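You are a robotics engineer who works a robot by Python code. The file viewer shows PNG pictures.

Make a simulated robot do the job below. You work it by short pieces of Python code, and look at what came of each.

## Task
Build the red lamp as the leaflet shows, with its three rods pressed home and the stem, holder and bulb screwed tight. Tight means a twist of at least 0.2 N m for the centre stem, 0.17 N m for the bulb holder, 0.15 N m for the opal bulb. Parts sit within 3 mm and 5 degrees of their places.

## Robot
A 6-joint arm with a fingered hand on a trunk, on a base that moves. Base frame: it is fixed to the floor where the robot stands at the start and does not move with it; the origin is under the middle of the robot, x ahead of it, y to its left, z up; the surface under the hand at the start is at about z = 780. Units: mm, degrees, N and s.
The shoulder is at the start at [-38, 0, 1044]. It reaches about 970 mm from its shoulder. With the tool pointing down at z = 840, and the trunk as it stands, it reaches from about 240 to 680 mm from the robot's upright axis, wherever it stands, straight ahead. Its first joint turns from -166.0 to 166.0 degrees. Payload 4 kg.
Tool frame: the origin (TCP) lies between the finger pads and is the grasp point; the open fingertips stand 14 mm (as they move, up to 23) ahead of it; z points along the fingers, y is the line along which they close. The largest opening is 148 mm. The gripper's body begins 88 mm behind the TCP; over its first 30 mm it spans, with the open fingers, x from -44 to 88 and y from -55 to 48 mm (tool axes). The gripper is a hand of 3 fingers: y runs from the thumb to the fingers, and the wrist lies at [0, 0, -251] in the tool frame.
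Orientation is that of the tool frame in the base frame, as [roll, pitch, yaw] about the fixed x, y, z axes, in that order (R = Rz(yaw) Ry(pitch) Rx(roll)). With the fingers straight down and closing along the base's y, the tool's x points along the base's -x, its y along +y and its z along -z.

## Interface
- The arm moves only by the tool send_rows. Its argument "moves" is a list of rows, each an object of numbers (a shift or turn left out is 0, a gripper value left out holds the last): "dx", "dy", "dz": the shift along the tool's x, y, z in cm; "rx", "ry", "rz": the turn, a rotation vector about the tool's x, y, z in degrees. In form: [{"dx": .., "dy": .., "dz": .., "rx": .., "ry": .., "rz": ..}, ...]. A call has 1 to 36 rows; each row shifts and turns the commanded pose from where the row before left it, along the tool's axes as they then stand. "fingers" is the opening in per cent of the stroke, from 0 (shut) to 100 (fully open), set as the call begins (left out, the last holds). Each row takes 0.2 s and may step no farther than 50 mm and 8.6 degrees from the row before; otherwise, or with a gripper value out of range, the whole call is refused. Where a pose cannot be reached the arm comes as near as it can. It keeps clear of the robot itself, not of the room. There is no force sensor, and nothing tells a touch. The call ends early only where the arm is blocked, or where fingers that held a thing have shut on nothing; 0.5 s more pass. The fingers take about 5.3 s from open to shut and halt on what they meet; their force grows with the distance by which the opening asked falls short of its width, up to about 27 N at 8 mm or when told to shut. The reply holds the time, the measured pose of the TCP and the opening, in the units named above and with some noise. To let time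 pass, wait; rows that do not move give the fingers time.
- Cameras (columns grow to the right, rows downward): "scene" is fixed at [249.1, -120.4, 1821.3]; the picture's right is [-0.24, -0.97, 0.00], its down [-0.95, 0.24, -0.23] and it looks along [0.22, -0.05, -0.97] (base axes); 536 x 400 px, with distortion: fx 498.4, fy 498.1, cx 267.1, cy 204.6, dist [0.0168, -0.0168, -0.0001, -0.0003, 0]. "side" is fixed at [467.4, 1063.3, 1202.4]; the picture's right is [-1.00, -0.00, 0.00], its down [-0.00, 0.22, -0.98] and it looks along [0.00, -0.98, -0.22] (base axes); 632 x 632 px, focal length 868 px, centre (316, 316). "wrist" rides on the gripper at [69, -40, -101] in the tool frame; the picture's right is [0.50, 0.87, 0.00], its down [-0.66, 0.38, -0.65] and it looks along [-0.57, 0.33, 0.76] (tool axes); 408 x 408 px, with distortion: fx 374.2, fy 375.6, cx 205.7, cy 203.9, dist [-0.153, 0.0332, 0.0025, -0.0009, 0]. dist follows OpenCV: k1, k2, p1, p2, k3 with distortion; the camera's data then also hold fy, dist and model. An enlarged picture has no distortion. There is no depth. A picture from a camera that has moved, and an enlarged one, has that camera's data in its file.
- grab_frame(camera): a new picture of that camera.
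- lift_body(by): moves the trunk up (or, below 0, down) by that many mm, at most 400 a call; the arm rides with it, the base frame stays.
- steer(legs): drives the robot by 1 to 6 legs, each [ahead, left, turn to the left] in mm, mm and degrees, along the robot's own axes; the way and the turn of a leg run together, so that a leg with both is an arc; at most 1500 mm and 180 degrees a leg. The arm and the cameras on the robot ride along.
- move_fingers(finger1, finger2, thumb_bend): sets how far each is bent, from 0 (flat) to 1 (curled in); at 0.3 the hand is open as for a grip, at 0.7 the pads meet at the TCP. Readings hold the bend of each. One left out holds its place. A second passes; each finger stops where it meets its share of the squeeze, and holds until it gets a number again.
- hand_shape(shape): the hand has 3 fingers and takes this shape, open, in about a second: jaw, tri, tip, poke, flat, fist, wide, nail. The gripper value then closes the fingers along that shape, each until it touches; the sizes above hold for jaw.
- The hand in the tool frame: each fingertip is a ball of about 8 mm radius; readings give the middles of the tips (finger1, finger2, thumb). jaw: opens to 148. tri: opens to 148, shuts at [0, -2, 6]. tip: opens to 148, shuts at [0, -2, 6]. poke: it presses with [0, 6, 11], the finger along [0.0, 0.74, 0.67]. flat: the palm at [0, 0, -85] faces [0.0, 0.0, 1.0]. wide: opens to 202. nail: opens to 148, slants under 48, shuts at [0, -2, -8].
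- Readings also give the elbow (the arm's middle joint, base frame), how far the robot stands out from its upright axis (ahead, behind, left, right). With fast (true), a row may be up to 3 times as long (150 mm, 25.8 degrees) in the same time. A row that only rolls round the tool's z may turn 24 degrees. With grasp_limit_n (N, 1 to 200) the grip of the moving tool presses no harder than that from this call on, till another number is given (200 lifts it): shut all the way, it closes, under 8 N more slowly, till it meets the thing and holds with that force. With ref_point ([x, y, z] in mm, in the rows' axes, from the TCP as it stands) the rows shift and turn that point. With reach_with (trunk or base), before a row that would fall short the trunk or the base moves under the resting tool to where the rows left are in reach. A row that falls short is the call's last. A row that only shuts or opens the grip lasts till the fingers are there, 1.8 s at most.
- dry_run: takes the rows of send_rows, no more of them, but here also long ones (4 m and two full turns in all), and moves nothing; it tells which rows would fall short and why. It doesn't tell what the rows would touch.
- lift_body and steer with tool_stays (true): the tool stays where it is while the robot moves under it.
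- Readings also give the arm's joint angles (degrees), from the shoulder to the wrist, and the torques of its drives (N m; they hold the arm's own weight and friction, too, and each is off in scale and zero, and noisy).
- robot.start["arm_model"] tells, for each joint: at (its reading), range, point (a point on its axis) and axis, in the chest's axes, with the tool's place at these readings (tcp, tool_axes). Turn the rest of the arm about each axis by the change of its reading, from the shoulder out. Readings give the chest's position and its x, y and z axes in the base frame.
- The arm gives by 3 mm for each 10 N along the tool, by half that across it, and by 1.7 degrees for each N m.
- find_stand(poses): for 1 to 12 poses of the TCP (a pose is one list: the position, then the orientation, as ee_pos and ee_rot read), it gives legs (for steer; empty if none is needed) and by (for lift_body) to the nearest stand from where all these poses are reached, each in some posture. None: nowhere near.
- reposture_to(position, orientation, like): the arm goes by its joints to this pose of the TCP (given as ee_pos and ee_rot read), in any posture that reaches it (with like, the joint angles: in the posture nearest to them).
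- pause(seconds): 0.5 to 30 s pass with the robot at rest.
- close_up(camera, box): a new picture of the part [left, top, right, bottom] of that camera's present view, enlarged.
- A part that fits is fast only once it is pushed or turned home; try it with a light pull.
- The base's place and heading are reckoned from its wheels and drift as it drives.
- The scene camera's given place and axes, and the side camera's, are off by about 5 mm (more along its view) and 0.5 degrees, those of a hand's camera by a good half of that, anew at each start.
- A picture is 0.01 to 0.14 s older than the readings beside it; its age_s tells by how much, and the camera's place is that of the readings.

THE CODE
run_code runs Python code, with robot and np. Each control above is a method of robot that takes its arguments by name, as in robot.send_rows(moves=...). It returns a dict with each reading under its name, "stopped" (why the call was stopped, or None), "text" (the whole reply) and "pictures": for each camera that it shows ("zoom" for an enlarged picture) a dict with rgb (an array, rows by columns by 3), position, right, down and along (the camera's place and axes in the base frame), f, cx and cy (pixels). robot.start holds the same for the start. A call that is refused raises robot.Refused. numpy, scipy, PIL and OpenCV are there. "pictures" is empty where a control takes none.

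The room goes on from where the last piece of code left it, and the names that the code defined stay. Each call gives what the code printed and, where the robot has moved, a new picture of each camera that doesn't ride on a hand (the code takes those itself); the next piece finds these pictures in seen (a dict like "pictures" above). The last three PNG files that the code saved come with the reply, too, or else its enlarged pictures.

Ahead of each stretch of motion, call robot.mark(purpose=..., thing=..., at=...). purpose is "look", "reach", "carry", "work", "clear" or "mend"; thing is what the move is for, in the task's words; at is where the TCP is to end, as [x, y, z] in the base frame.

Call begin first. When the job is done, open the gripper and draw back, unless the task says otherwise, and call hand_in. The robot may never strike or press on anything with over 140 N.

Request:
begin()

```text
The code runs in /workdir/runs/start0.
time: 0.0
ee_pos: [457.5, 64.9, 1094.7]
ee_rot: [180.0, 0.0, 179.9]
opening: 147.9
shape: jaw
bend: [0.3, 0.3, 0.3]
fingertips: [[71.1, 41.5, 5.7], [-71.8, 41.3, 6.3], [-0.1, -82.8, 5.8]]
joint angles: [-8.7, 7.9, 0.0, 85.0, -1.6, 76.7, -81.1]
joint torques: [0.24, -14.16, 0.17, -8.06, -0.1, 0.04, -0.04]
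elbow: [114.0, 13.9, 1387.8]
trunk travel left (down, up): [-195.0, 122.0]
robot x, y, heading: [4.9, -1.9, -0.4]
stands out: [539.0, 310.0, 360.0, 260.0]
chest position: [-66.7, 0.8, 1049.5]
chest axes: [[0.9835, 0.0, -0.1807], [0.0, 1.0, 0.0], [0.1807, 0.0, 0.9835]]
at 0 s; pictures: scene, side
```

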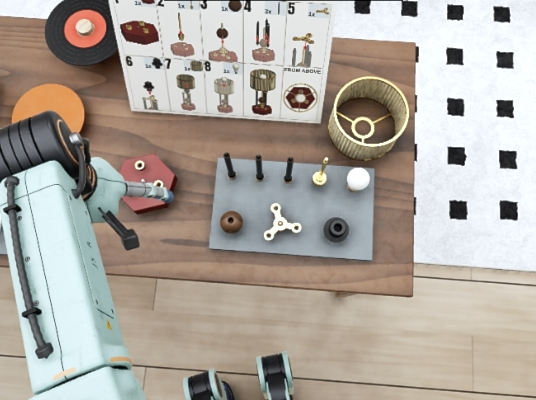

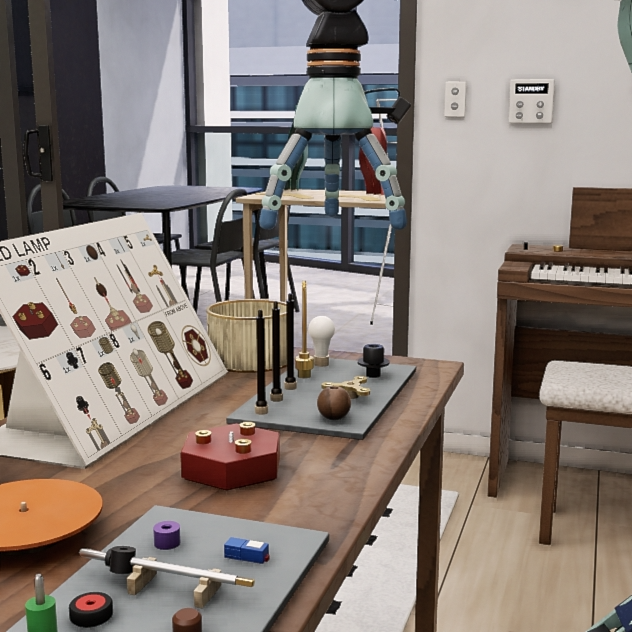

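```python
from PIL import Image
import cv2, json
print(robot.start.keys())
print(robot.start['arm_model'])
def save(p,name):
    Image.fromarray(np.asarray(p['rgb']).astype(np.uint8)).save(name)
def zoom(cam,box,name=None):
    r=robot.close_up(camera=cam,box=box)
    p=r['pictures']['zoom']
    if name: save(p,name)
    return p
p=zoom('scene',[105,0,225,125],'a.png')
print({k:v for k,v in p.items() if k!='rgb'}, p['rgb'].shape)
p=zoom('scene',[215,0,335,125],'b.png')
p=zoom('side',[0,210,240,470],'c.png')
```

```text
dict_keys(['stopped', 'text', 'time', 'ee_pos', 'ee_rot', 'opening', 'shape', 'bend', 'fingertips', 'joint angles', 'joint torques', 'elbow', 'trunk travel left (down, up)', 'robot x, y, heading', 'stands out', 'chest position', 'chest axes', 'pictures', 'arm_model'])
{'at': [-8.65, 7.94, 0.0, 85.04, -1.61, 76.72, -81.12], 'range': [[-164.0, 164.0], [-84.0, 118.0], [0.0, 0.0], [2.0, 147.0], [-164.0, 164.0], [-115.0, 115.0], [-172.0, 172.0]], 'point': [[30.0, 0.0, -167.5], [30.0, 0.0, 0.0], [45.3, 2.3, 111.2], [118.4, 13.4, 365.6], [229.5, 30.4, 397.8], [461.5, 65.7, 385.6], [474.2, 65.7, 316.7]], 'axis': [[0.0, 0.0, -1.0], [-0.1505, 0.9886, 0.0], [0.0, 0.0, 0.0], [-0.1505, 0.9886, 0.0], [0.9873, 0.1503, -0.0519], [-0.1518, 0.988, -0.028], [0.1809, -0.0001, -0.9835]], 'slides': [False, False, False, False, False, False, False], 'tcp': [506.9, 65.7, 139.0], 'tool_axes': [[-0.9835, 0.0, -0.1809], [0.0, 1.0, -0.0001], [0.1809, -0.0001, -0.9835]]}
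{'position': array([ 249.1, -120.4, 1821.3]), 'right': array([-0.2418, -0.9703,  0.    ]), 'down': array([-0.9454,  0.2356, -0.2253]), 'along': array([ 0.2186, -0.0545, -0.9743]), 'f': 1582.5, 'cx': 591.3, 'cy': 648.0, 'age_s': 0.094} (396, 536, 3)
at 0 s; pictures: a.png, b.png, c.png
```

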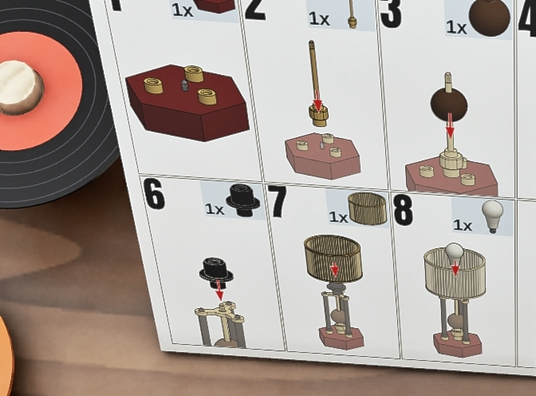

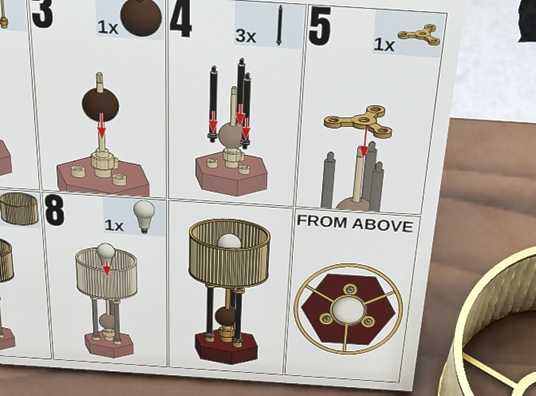

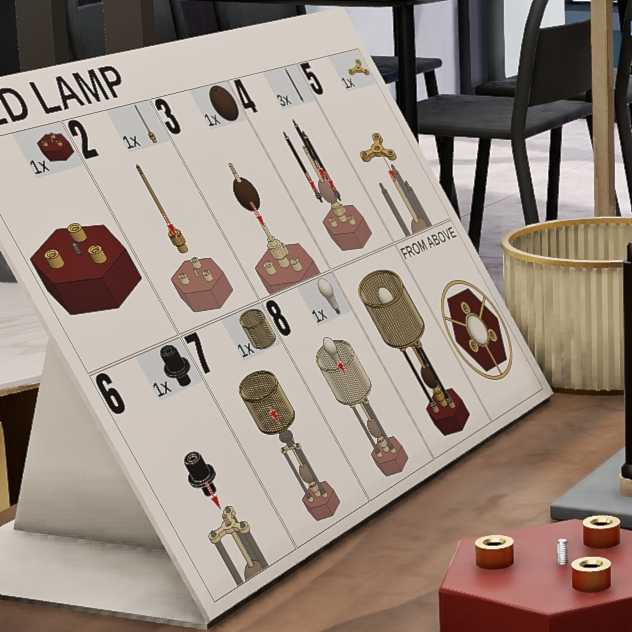

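```python
def big(p,name,s=2):
    im=Image.fromarray(np.asarray(p['rgb']).astype(np.uint8))
    im=im.resize((im.width*s,im.height*s),Image.LANCZOS); im.save(name)
p=zoom('scene',[205,145,385,265]);big(p,'a.png')
p=zoom('side',[235,270,405,440]);big(p,'b.png')
p=zoom('side',[175,400,285,510]);big(p,'c.png')
```

```text
at 0 s; pictures: a.png, b.png, c.png
```

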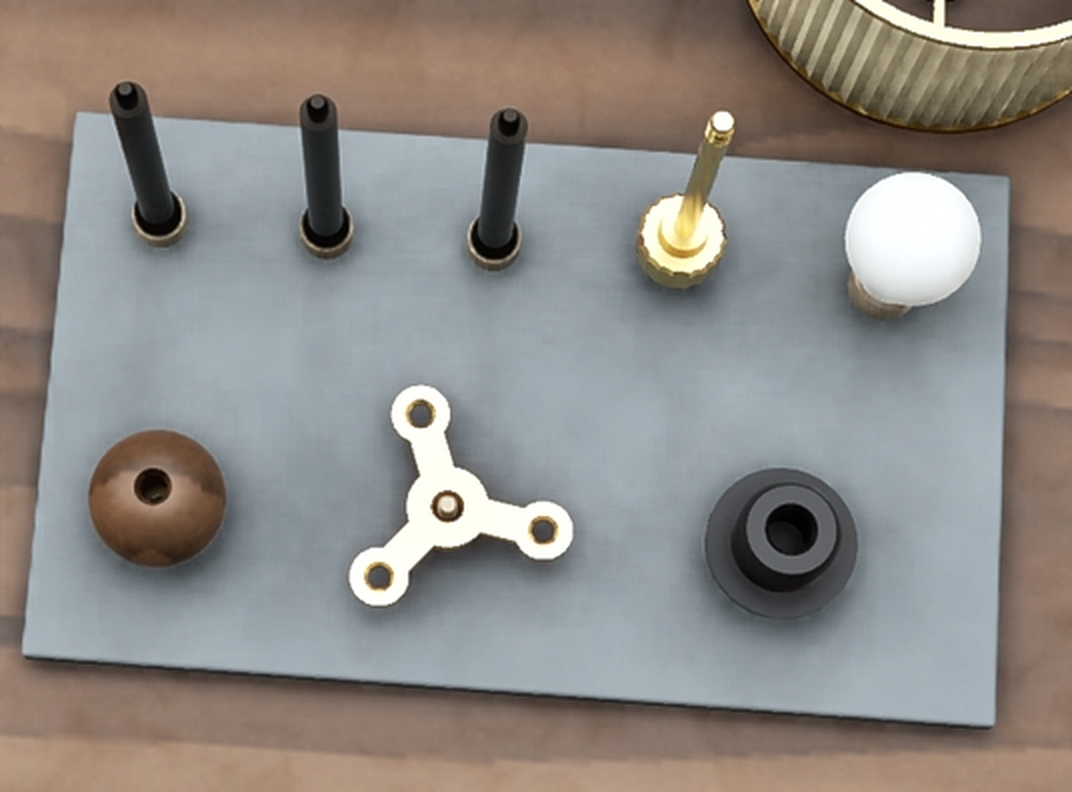

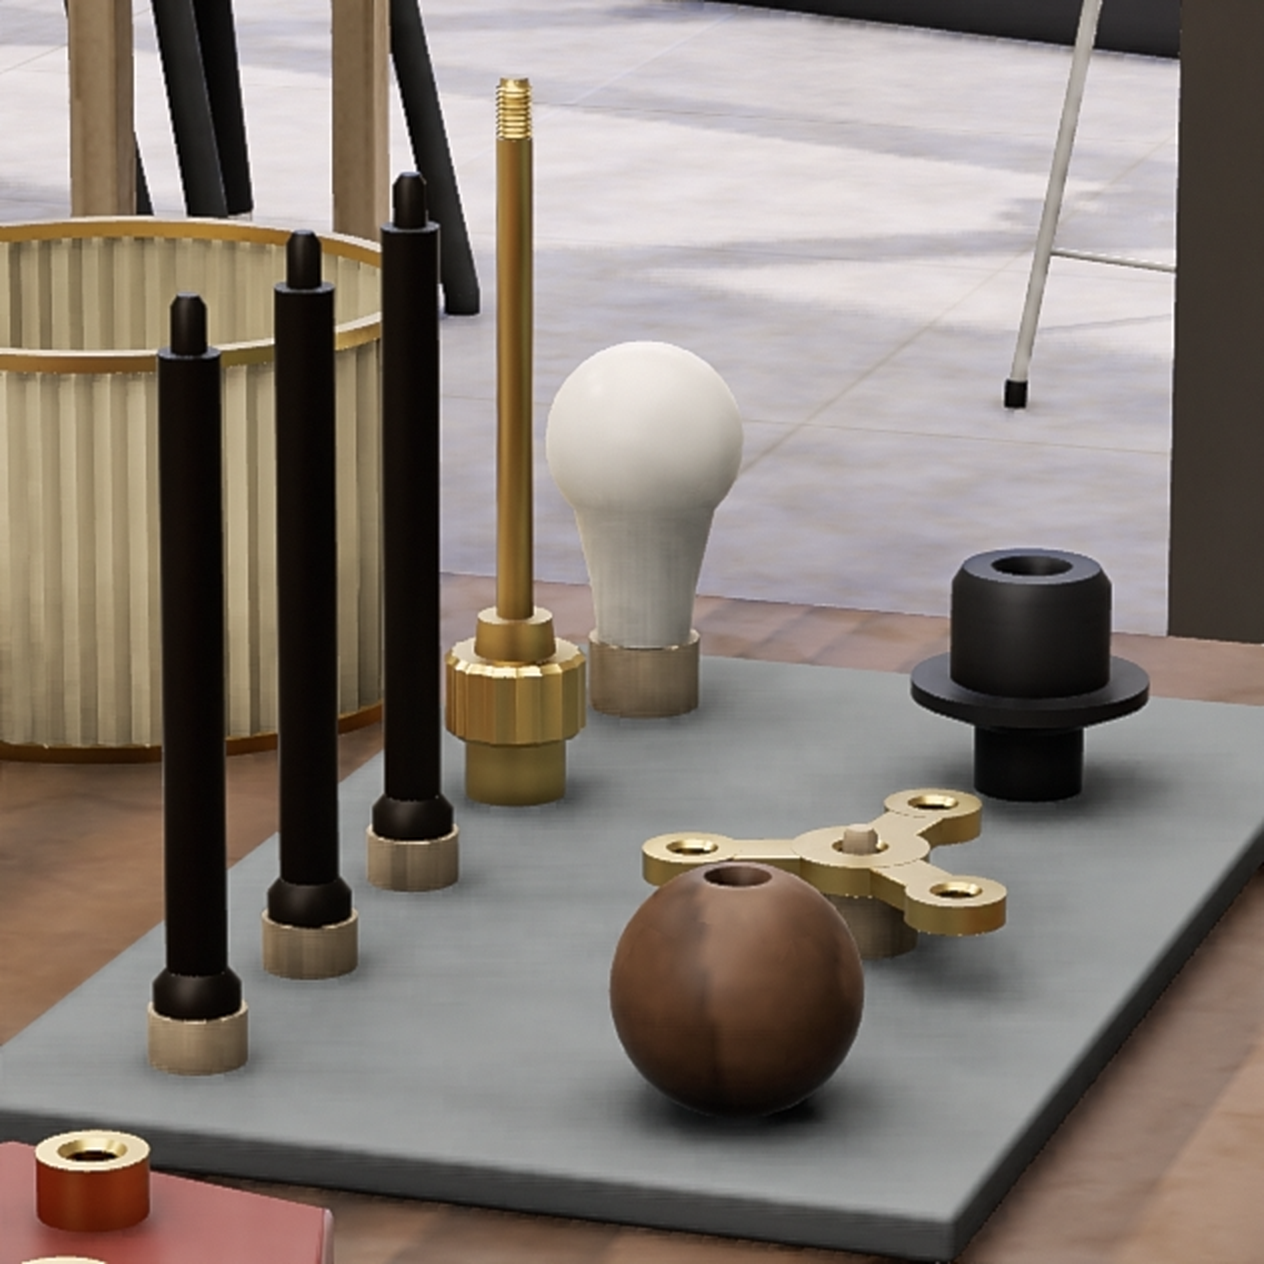

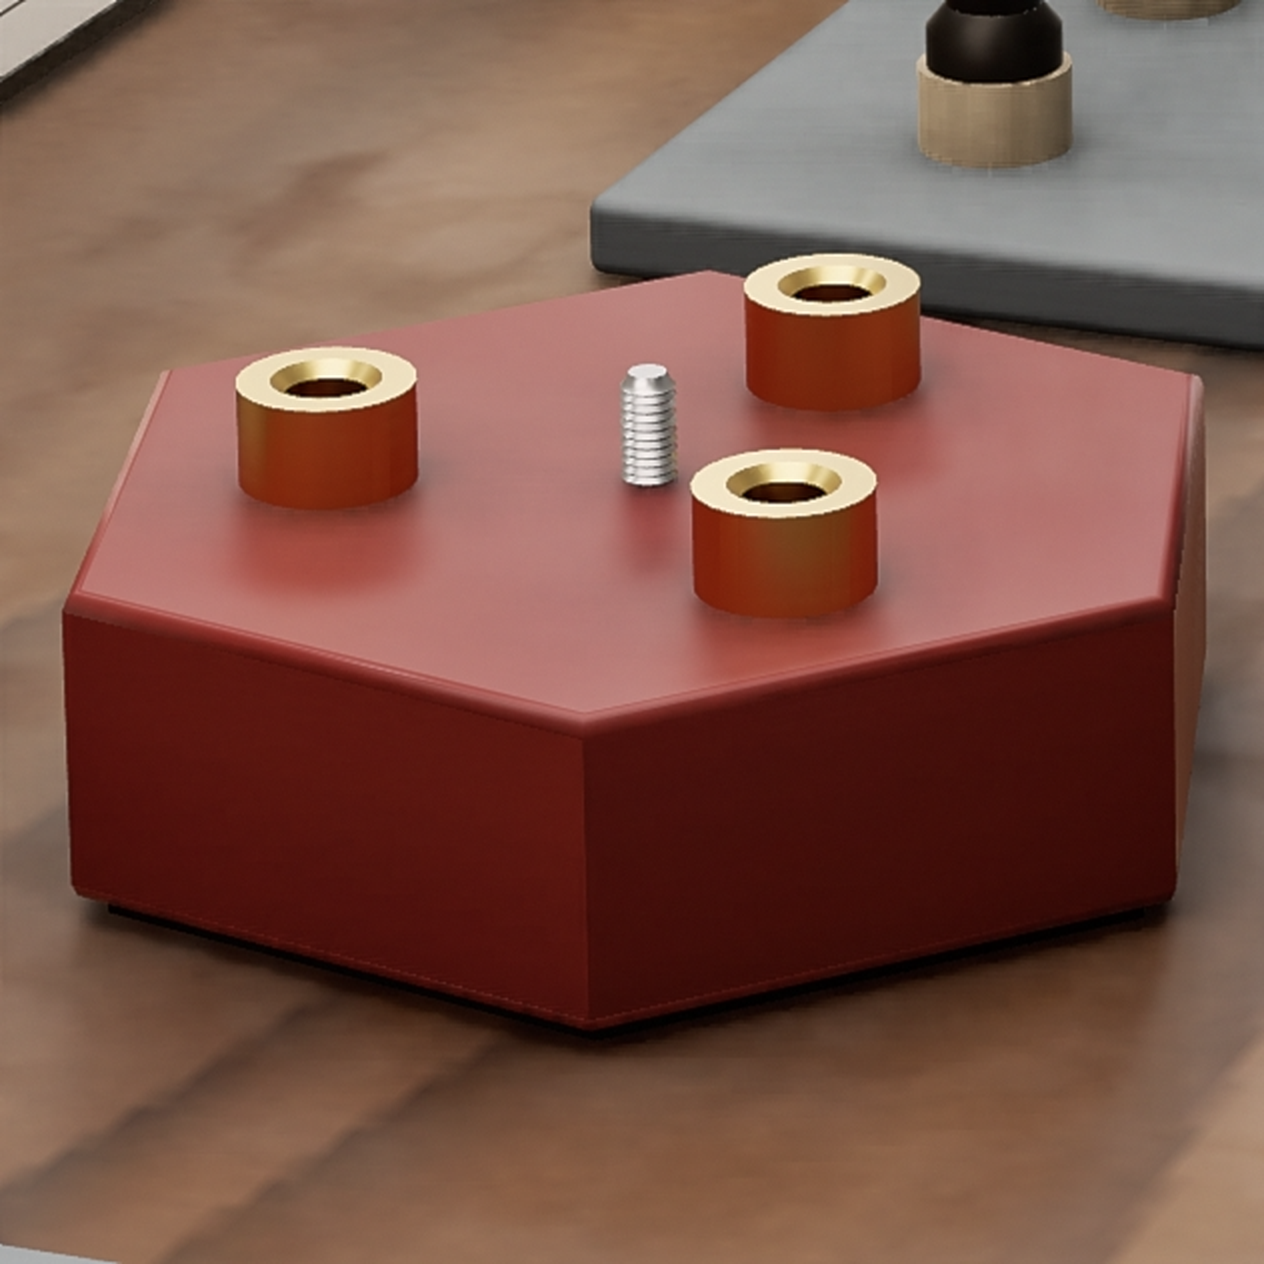

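```python
p=zoom('scene',[320,70,420,170]);big(p,'a.png')
p=zoom('side',[240,60,420,240]);big(p,'b.png')
r=robot.grab_frame(camera='wrist'); w0=r['pictures']['wrist']; big(w0,'c.png',3)
print({k:v for k,v in w0.items() if k!='rgb'})
print(r['text'])
print({k:v for k,v in robot.start['pictures']['scene'].items() if k!='rgb'})
print({k:v for k,v in robot.start['pictures']['side'].items() if k!='rgb'})
```

```text
{'position': array([ 388.6,   25.9, 1195.7]), 'right': array([-0.4998,  0.8661, -0.001 ]), 'down': array([0.6552, 0.3787, 0.6537]), 'along': array([ 0.5665,  0.326 , -0.7567]), 'f': 374.2, 'cx': 205.7, 'cy': 203.9, 'fy': 375.6, 'dist': array([-0.153 ,  0.0332,  0.0025, -0.0009,  0.    ]), 'model': 'radial', 'age_s': 0.112}
taken
{'position': array([ 249.1, -120.4, 1821.3]), 'right': array([-0.2418, -0.9703,  0.    ]), 'down': array([-0.9454,  0.2356, -0.2253]), 'along': array([ 0.2186, -0.0545, -0.9743]), 'f': 498.4, 'cx': 267.1, 'cy': 204.6, 'fy': 498.1, 'dist': array([ 0.0168, -0.0168, -0.0001, -0.0003,  0.    ]), 'model': 'radial', 'age_s': 0.094}
{'position': array([ 467.4, 1063.3, 1202.4]), 'right': array([-1.    , -0.0046,  0.    ]), 'down': array([-0.001 ,  0.2198, -0.9755]), 'along': array([ 0.0045, -0.9755, -0.2198]), 'f': 868.2, 'cx': 316.0, 'cy': 316.0, 'age_s': 0.088}
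at 0 s; pictures: a.png, b.png, c.png
```

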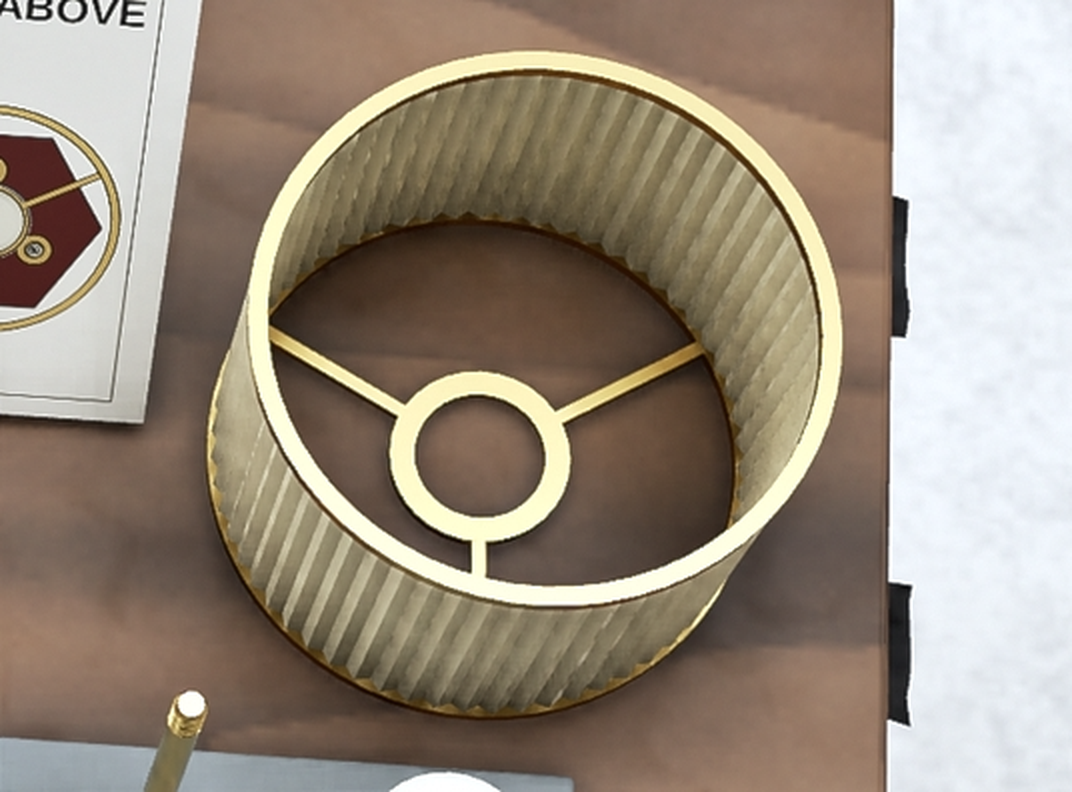

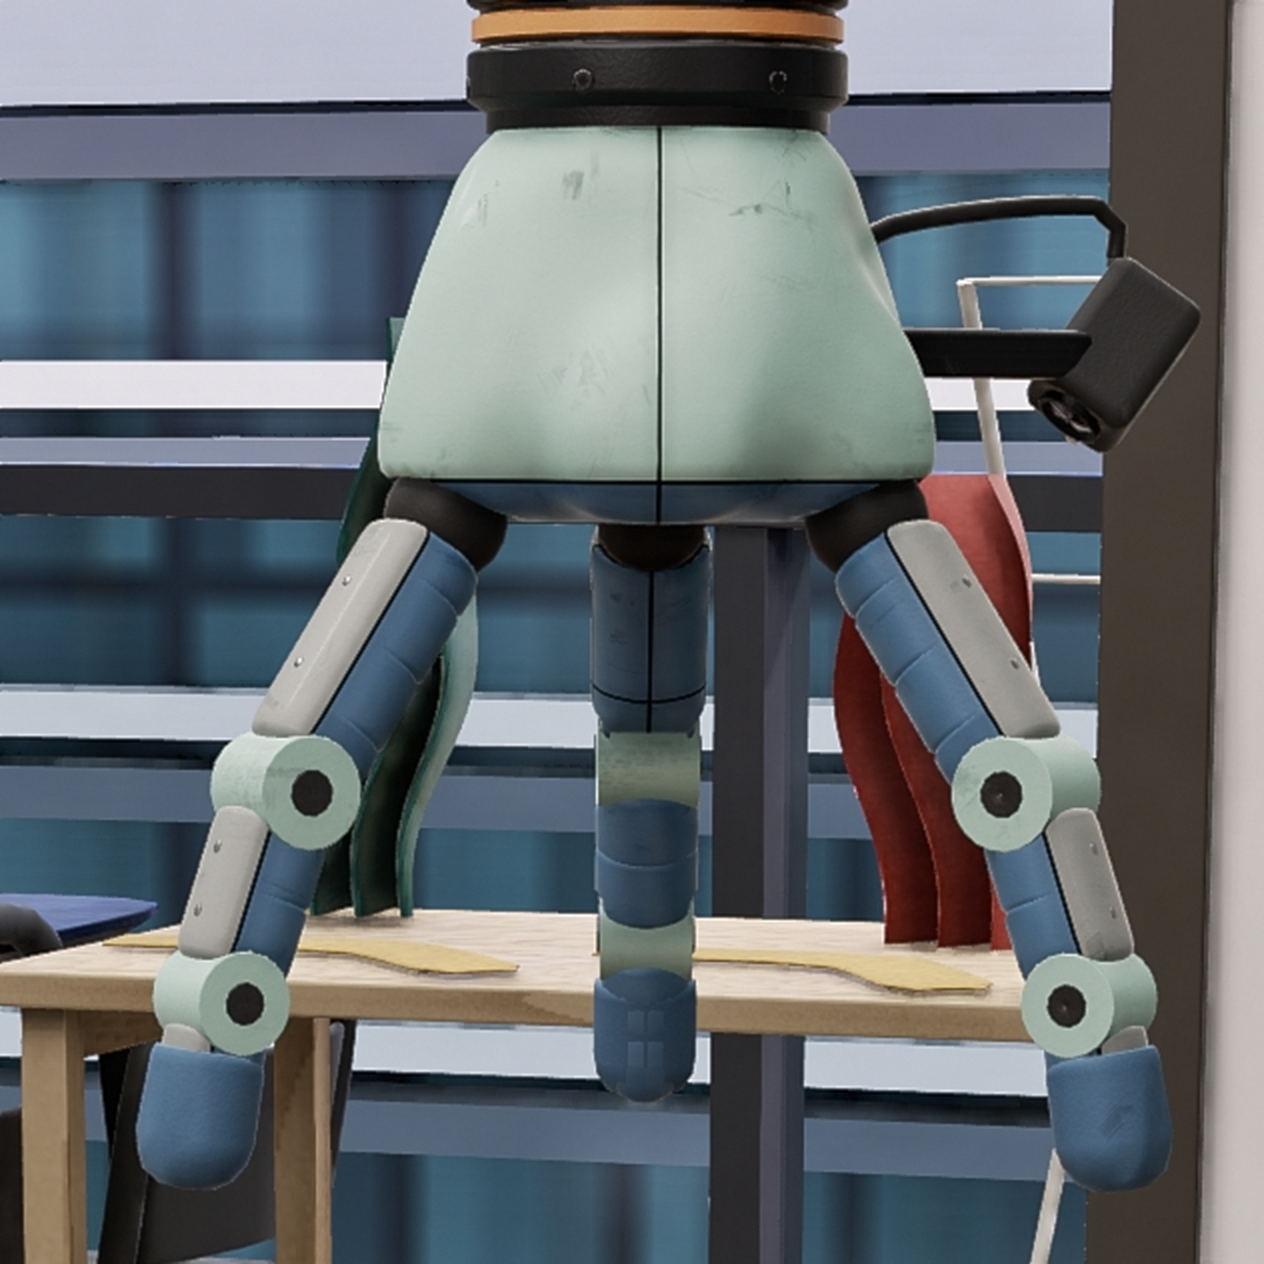

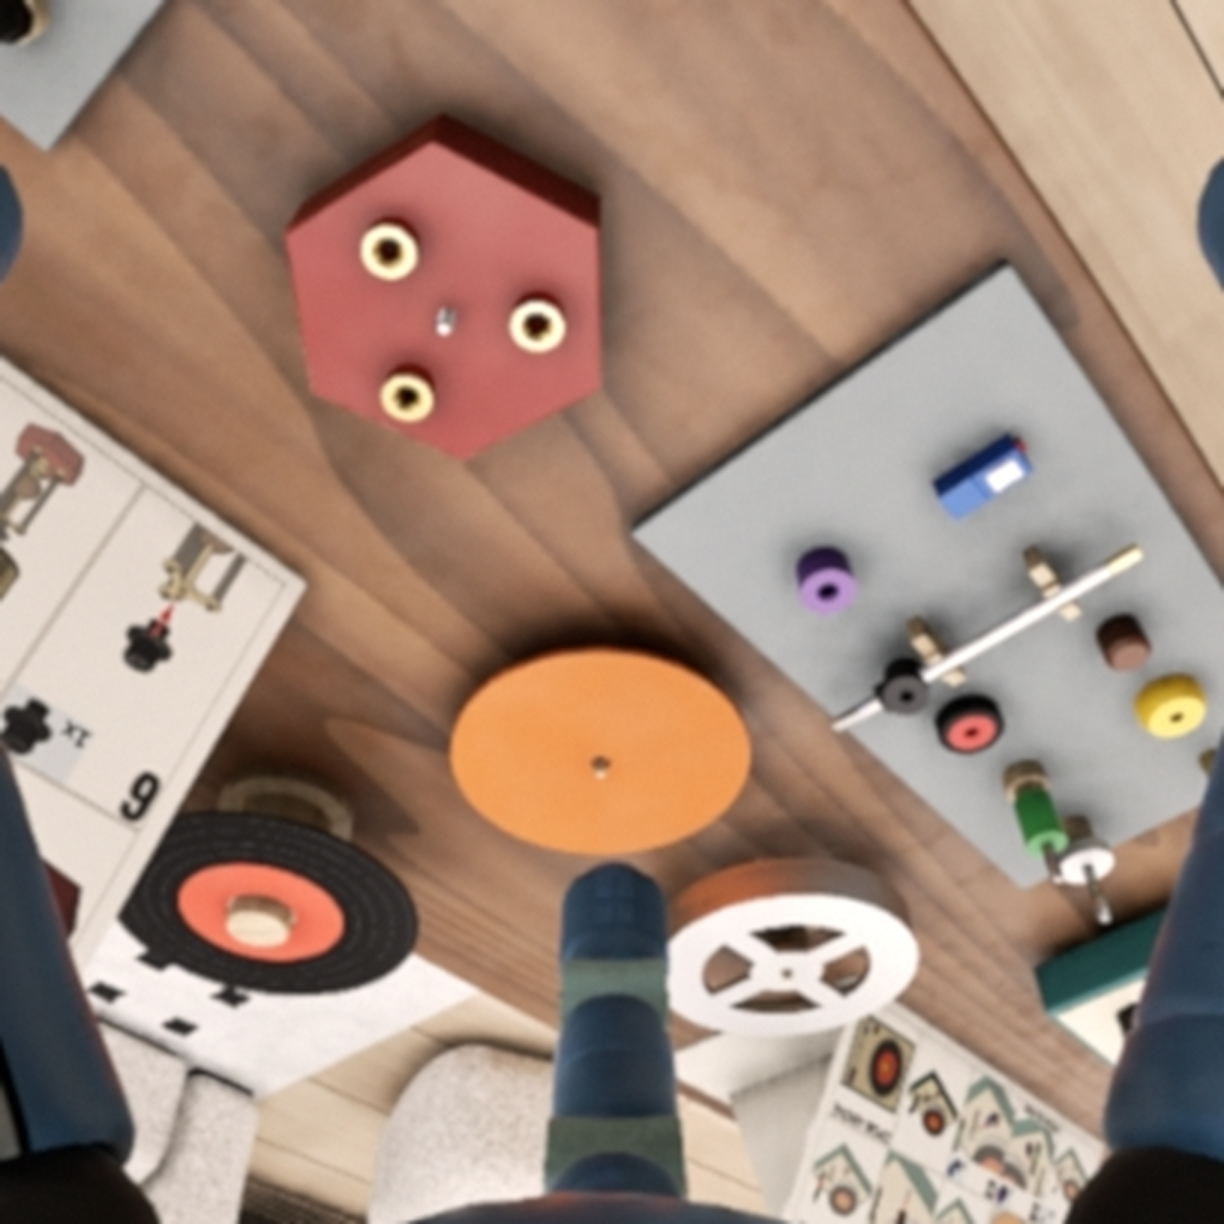

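```python
p=zoom('scene',[240,58,329,124]);big(p,'a.png')
p=zoom('scene',[240,4,329,70]);big(p,'b.png')
p=zoom('scene',[160,0,249,66]);big(p,'c.png')
```

```text
at 0 s; pictures: a.png, b.png, c.png
```

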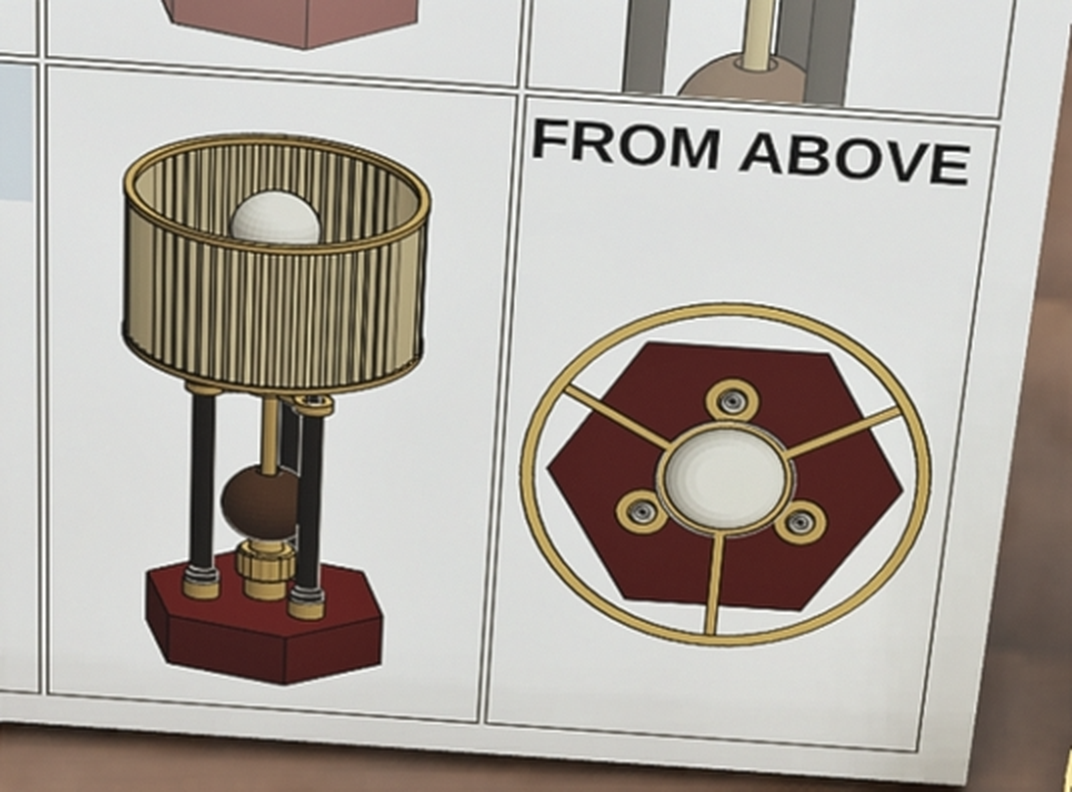

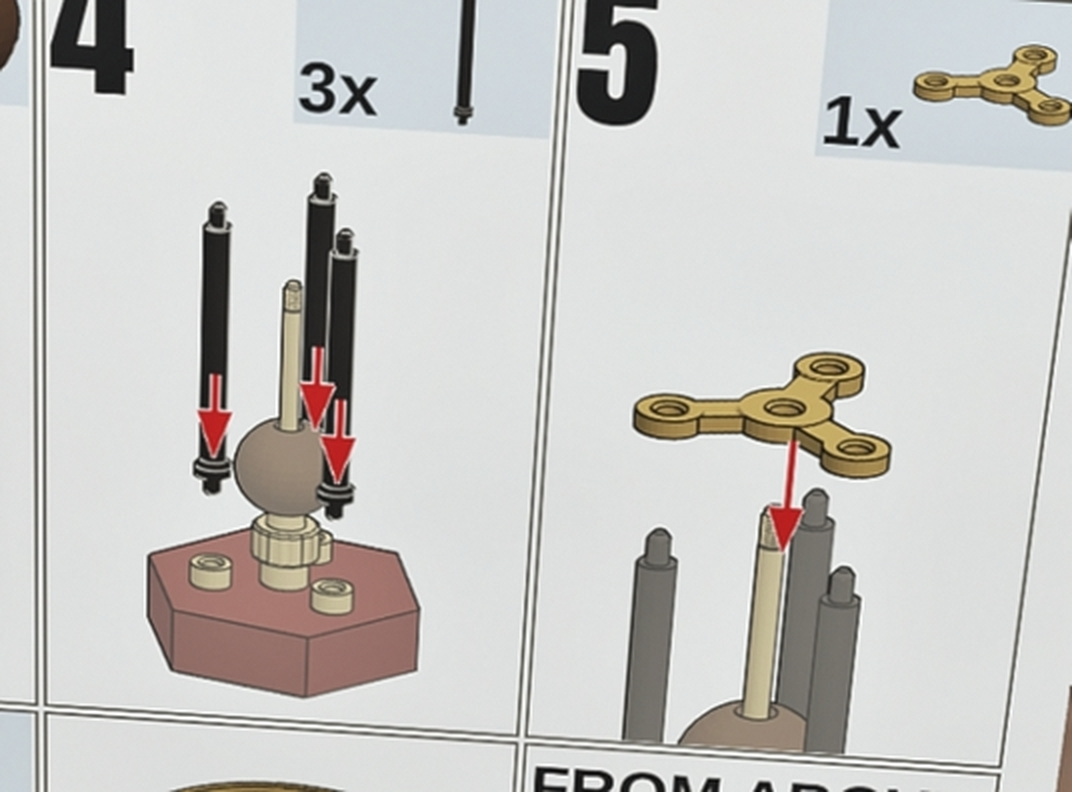

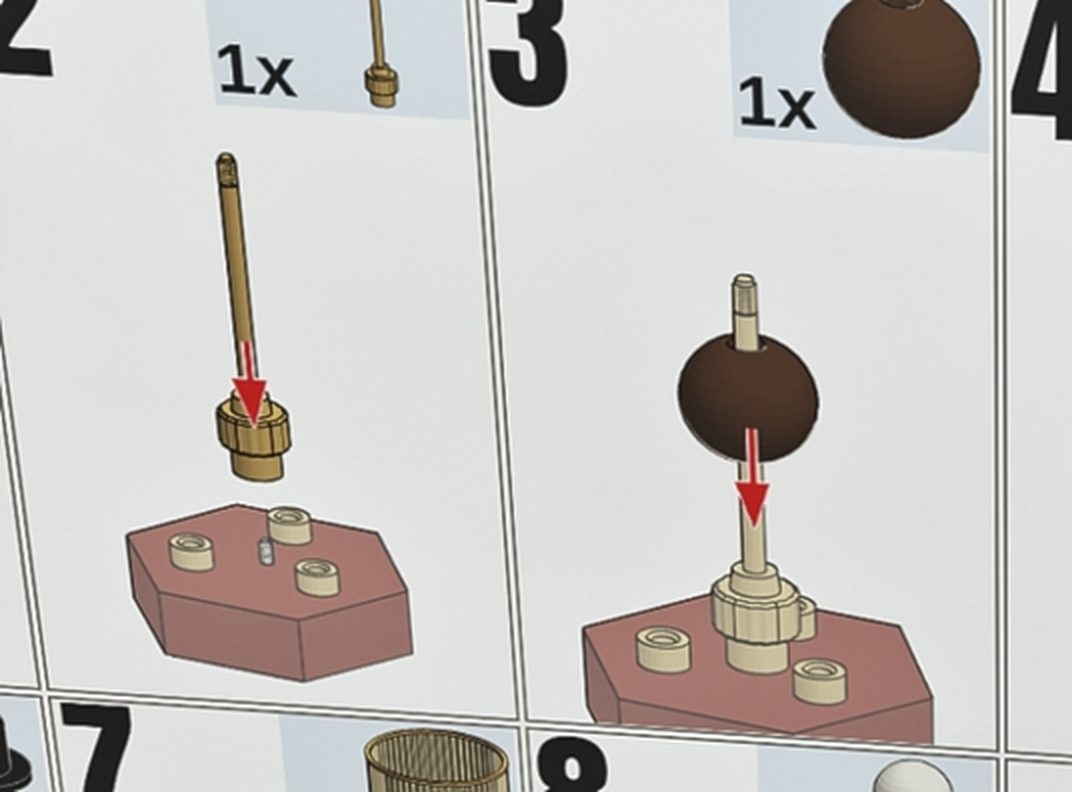

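```python
p=zoom('scene',[125,52,214,118]);big(p,'a.png')
pw0=zoom('wrist',[88,33,218,163]);big(pw0,'b.png',3)
print({k:v for k,v in pw0.items() if k!='rgb'},pw0['rgb'].shape)
ps0=zoom('scene',[105,150,194,216]);big(ps0,'c.png')
```

```text
{'position': array([ 388.6,   25.9, 1195.7]), 'right': array([-0.4998,  0.8661, -0.001 ]), 'down': array([0.6552, 0.3787, 0.6537]), 'along': array([ 0.5665,  0.326 , -0.7567]), 'f': 1101.1, 'cx': 367.2, 'cy': 528.1, 'age_s': 0.112} (408, 408, 3)
at 0 s; pictures: a.png, b.png, c.png
```

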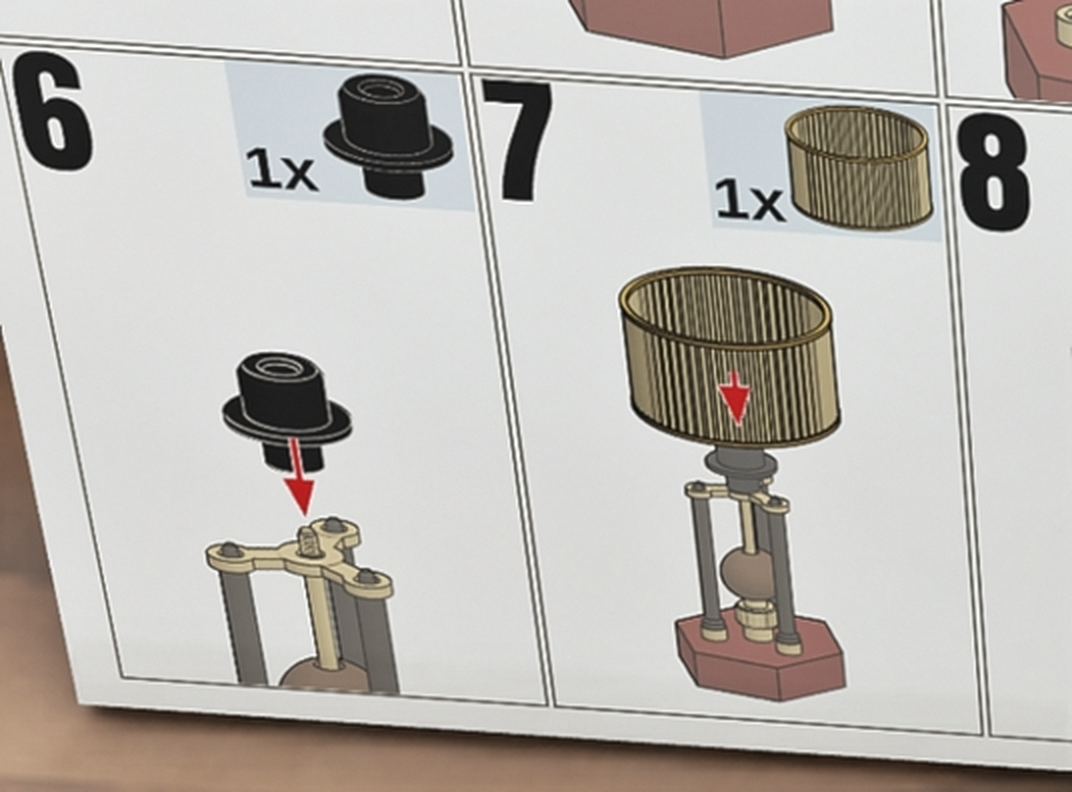

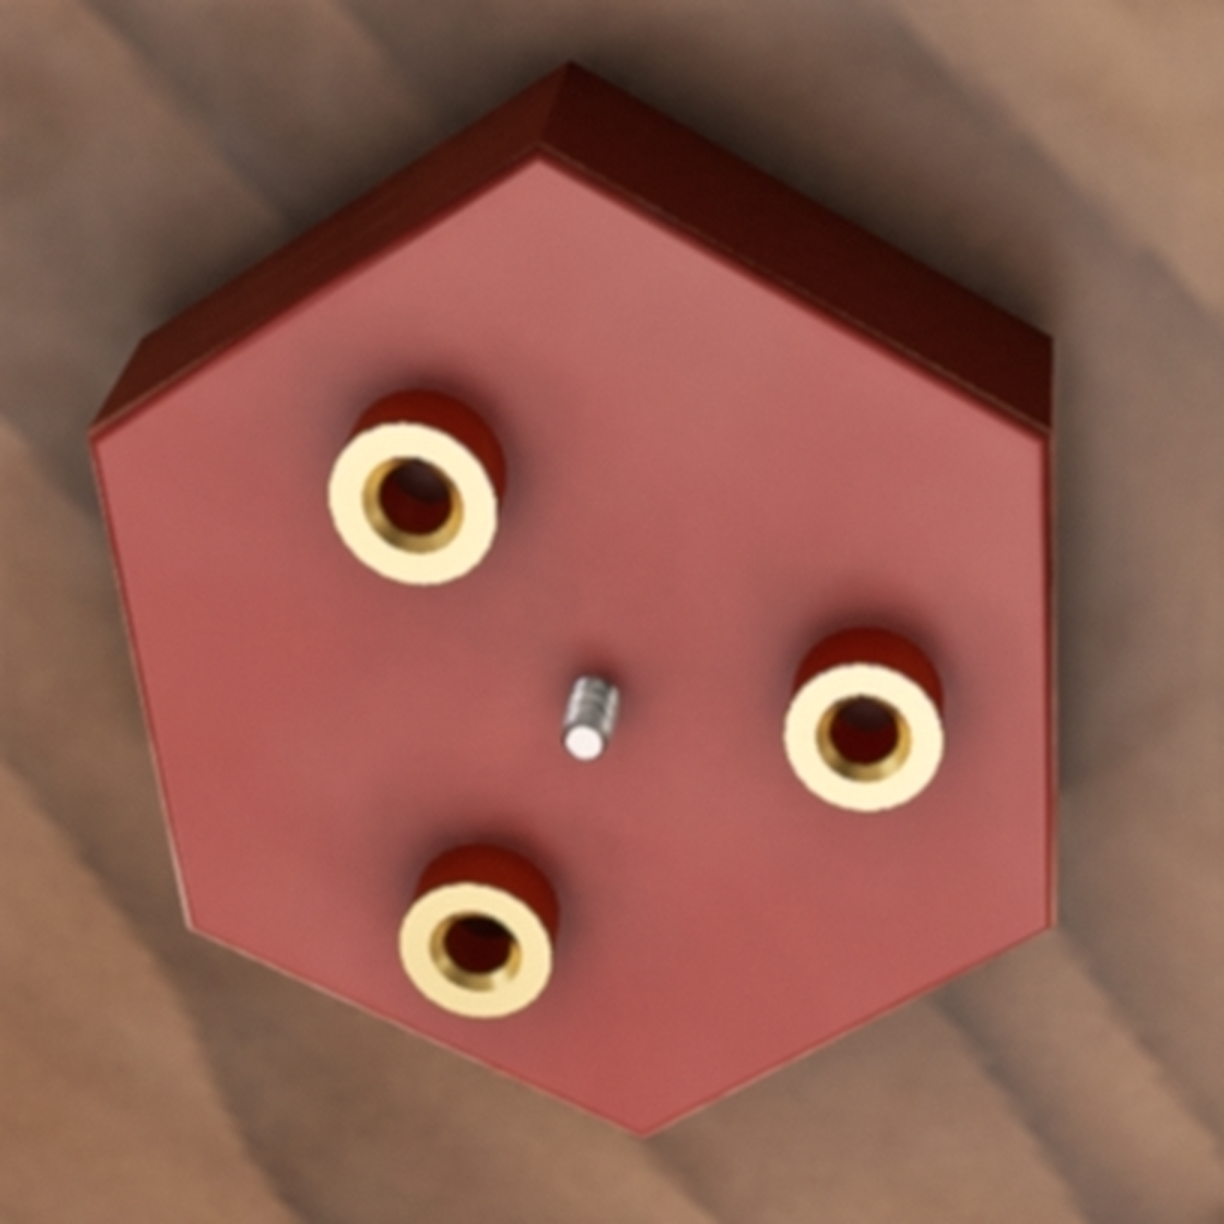

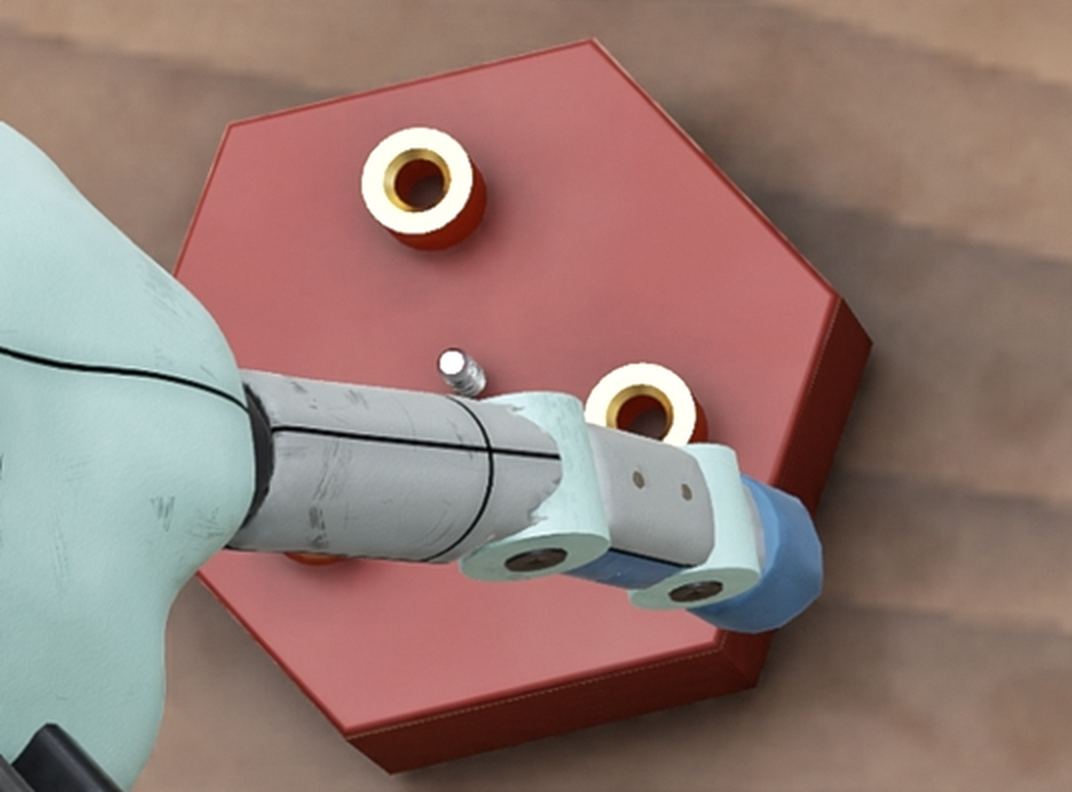

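```python
from scipy.spatial.transform import Rotation as Rot
from scipy.optimize import least_squares
np.set_printoptions(precision=2,suppress=True,linewidth=160)
Z={}
last=robot.start
def Rof(rpy): return Rot.from_euler('xyz',rpy,degrees=True).as_matrix()
def shot(key,cam,box,name=None,s=None,n=1):
    ps=[robot.close_up(camera=cam,box=[int(round(b)) for b in box])['pictures']['zoom'] for i in range(n)]
    p=dict(ps[0]); p['rgb']=np.mean([np.asarray(q['rgb'],float) for q in ps],0)
    p['cam']=cam; p['s']=s or (3 if cam=='wrist' else 2)
    p['ee_pos']=np.array(last['ee_pos']); p['ee_rot']=np.array(last['ee_rot'])
    Z[key]=p
    if name: big(p,name,p['s'])
    return p
def nrm(p,u,v):
    s=p['s']; return np.array([((u+0.5)/s-0.5-p['cx'])/p['f'],((v+0.5)/s-0.5-p['cy'])/p['f']])
def camR(p):
    M=np.array([p['right'],p['down'],p['along']],float).T
    U,S,Vt=np.linalg.svd(M); return U@Vt
shot('sd_base','side',[175,400,285,510])
shot('sd_parts','side',[235,270,405,440])
shot('sc_parts','scene',[205,145,385,265])
shot('sc_base','scene',[105,150,194,216])
shot('sc_shade','scene',[320,70,420,170])
shot('w0_base','wrist',[88,33,218,163])
shot('sd_hand0','side',[240,60,420,240])
shot('sc_rods','scene',[212,142,301,208],'a.png')
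shot('sc_stem','scene',[295,142,384,208],'b.png')
shot('sc_low','scene',[215,190,304,256],'c.png')
for i in range(5):
    r=robot.grab_frame(camera='wrist'); w=r['pictures']['wrist']; print(w['position'],w['right'],w['along'],[k for k in r])
```

```text
[ 388.6   25.9 1195.7] [-0.5   0.87 -0.  ] [ 0.57  0.33 -0.76] ['stopped', 'text', 'taken', 'pictures']
[ 388.6   25.9 1195.7] [-0.5   0.87 -0.  ] [ 0.57  0.33 -0.76] ['stopped', 'text', 'taken', 'pictures']
[ 388.6   25.9 1195.7] [-0.5   0.87 -0.  ] [ 0.57  0.33 -0.76] ['stopped', 'text', 'taken', 'pictures']
[ 388.6   25.9 1195.7] [-0.5   0.87 -0.  ] [ 0.57  0.33 -0.76] ['stopped', 'text', 'taken', 'pictures']
[ 388.6   25.9 1195.7] [-0.5   0.87 -0.  ] [ 0.57  0.33 -0.76] ['stopped', 'text', 'taken', 'pictures']
at 0 s; pictures: a.png, b.png, c.png
```

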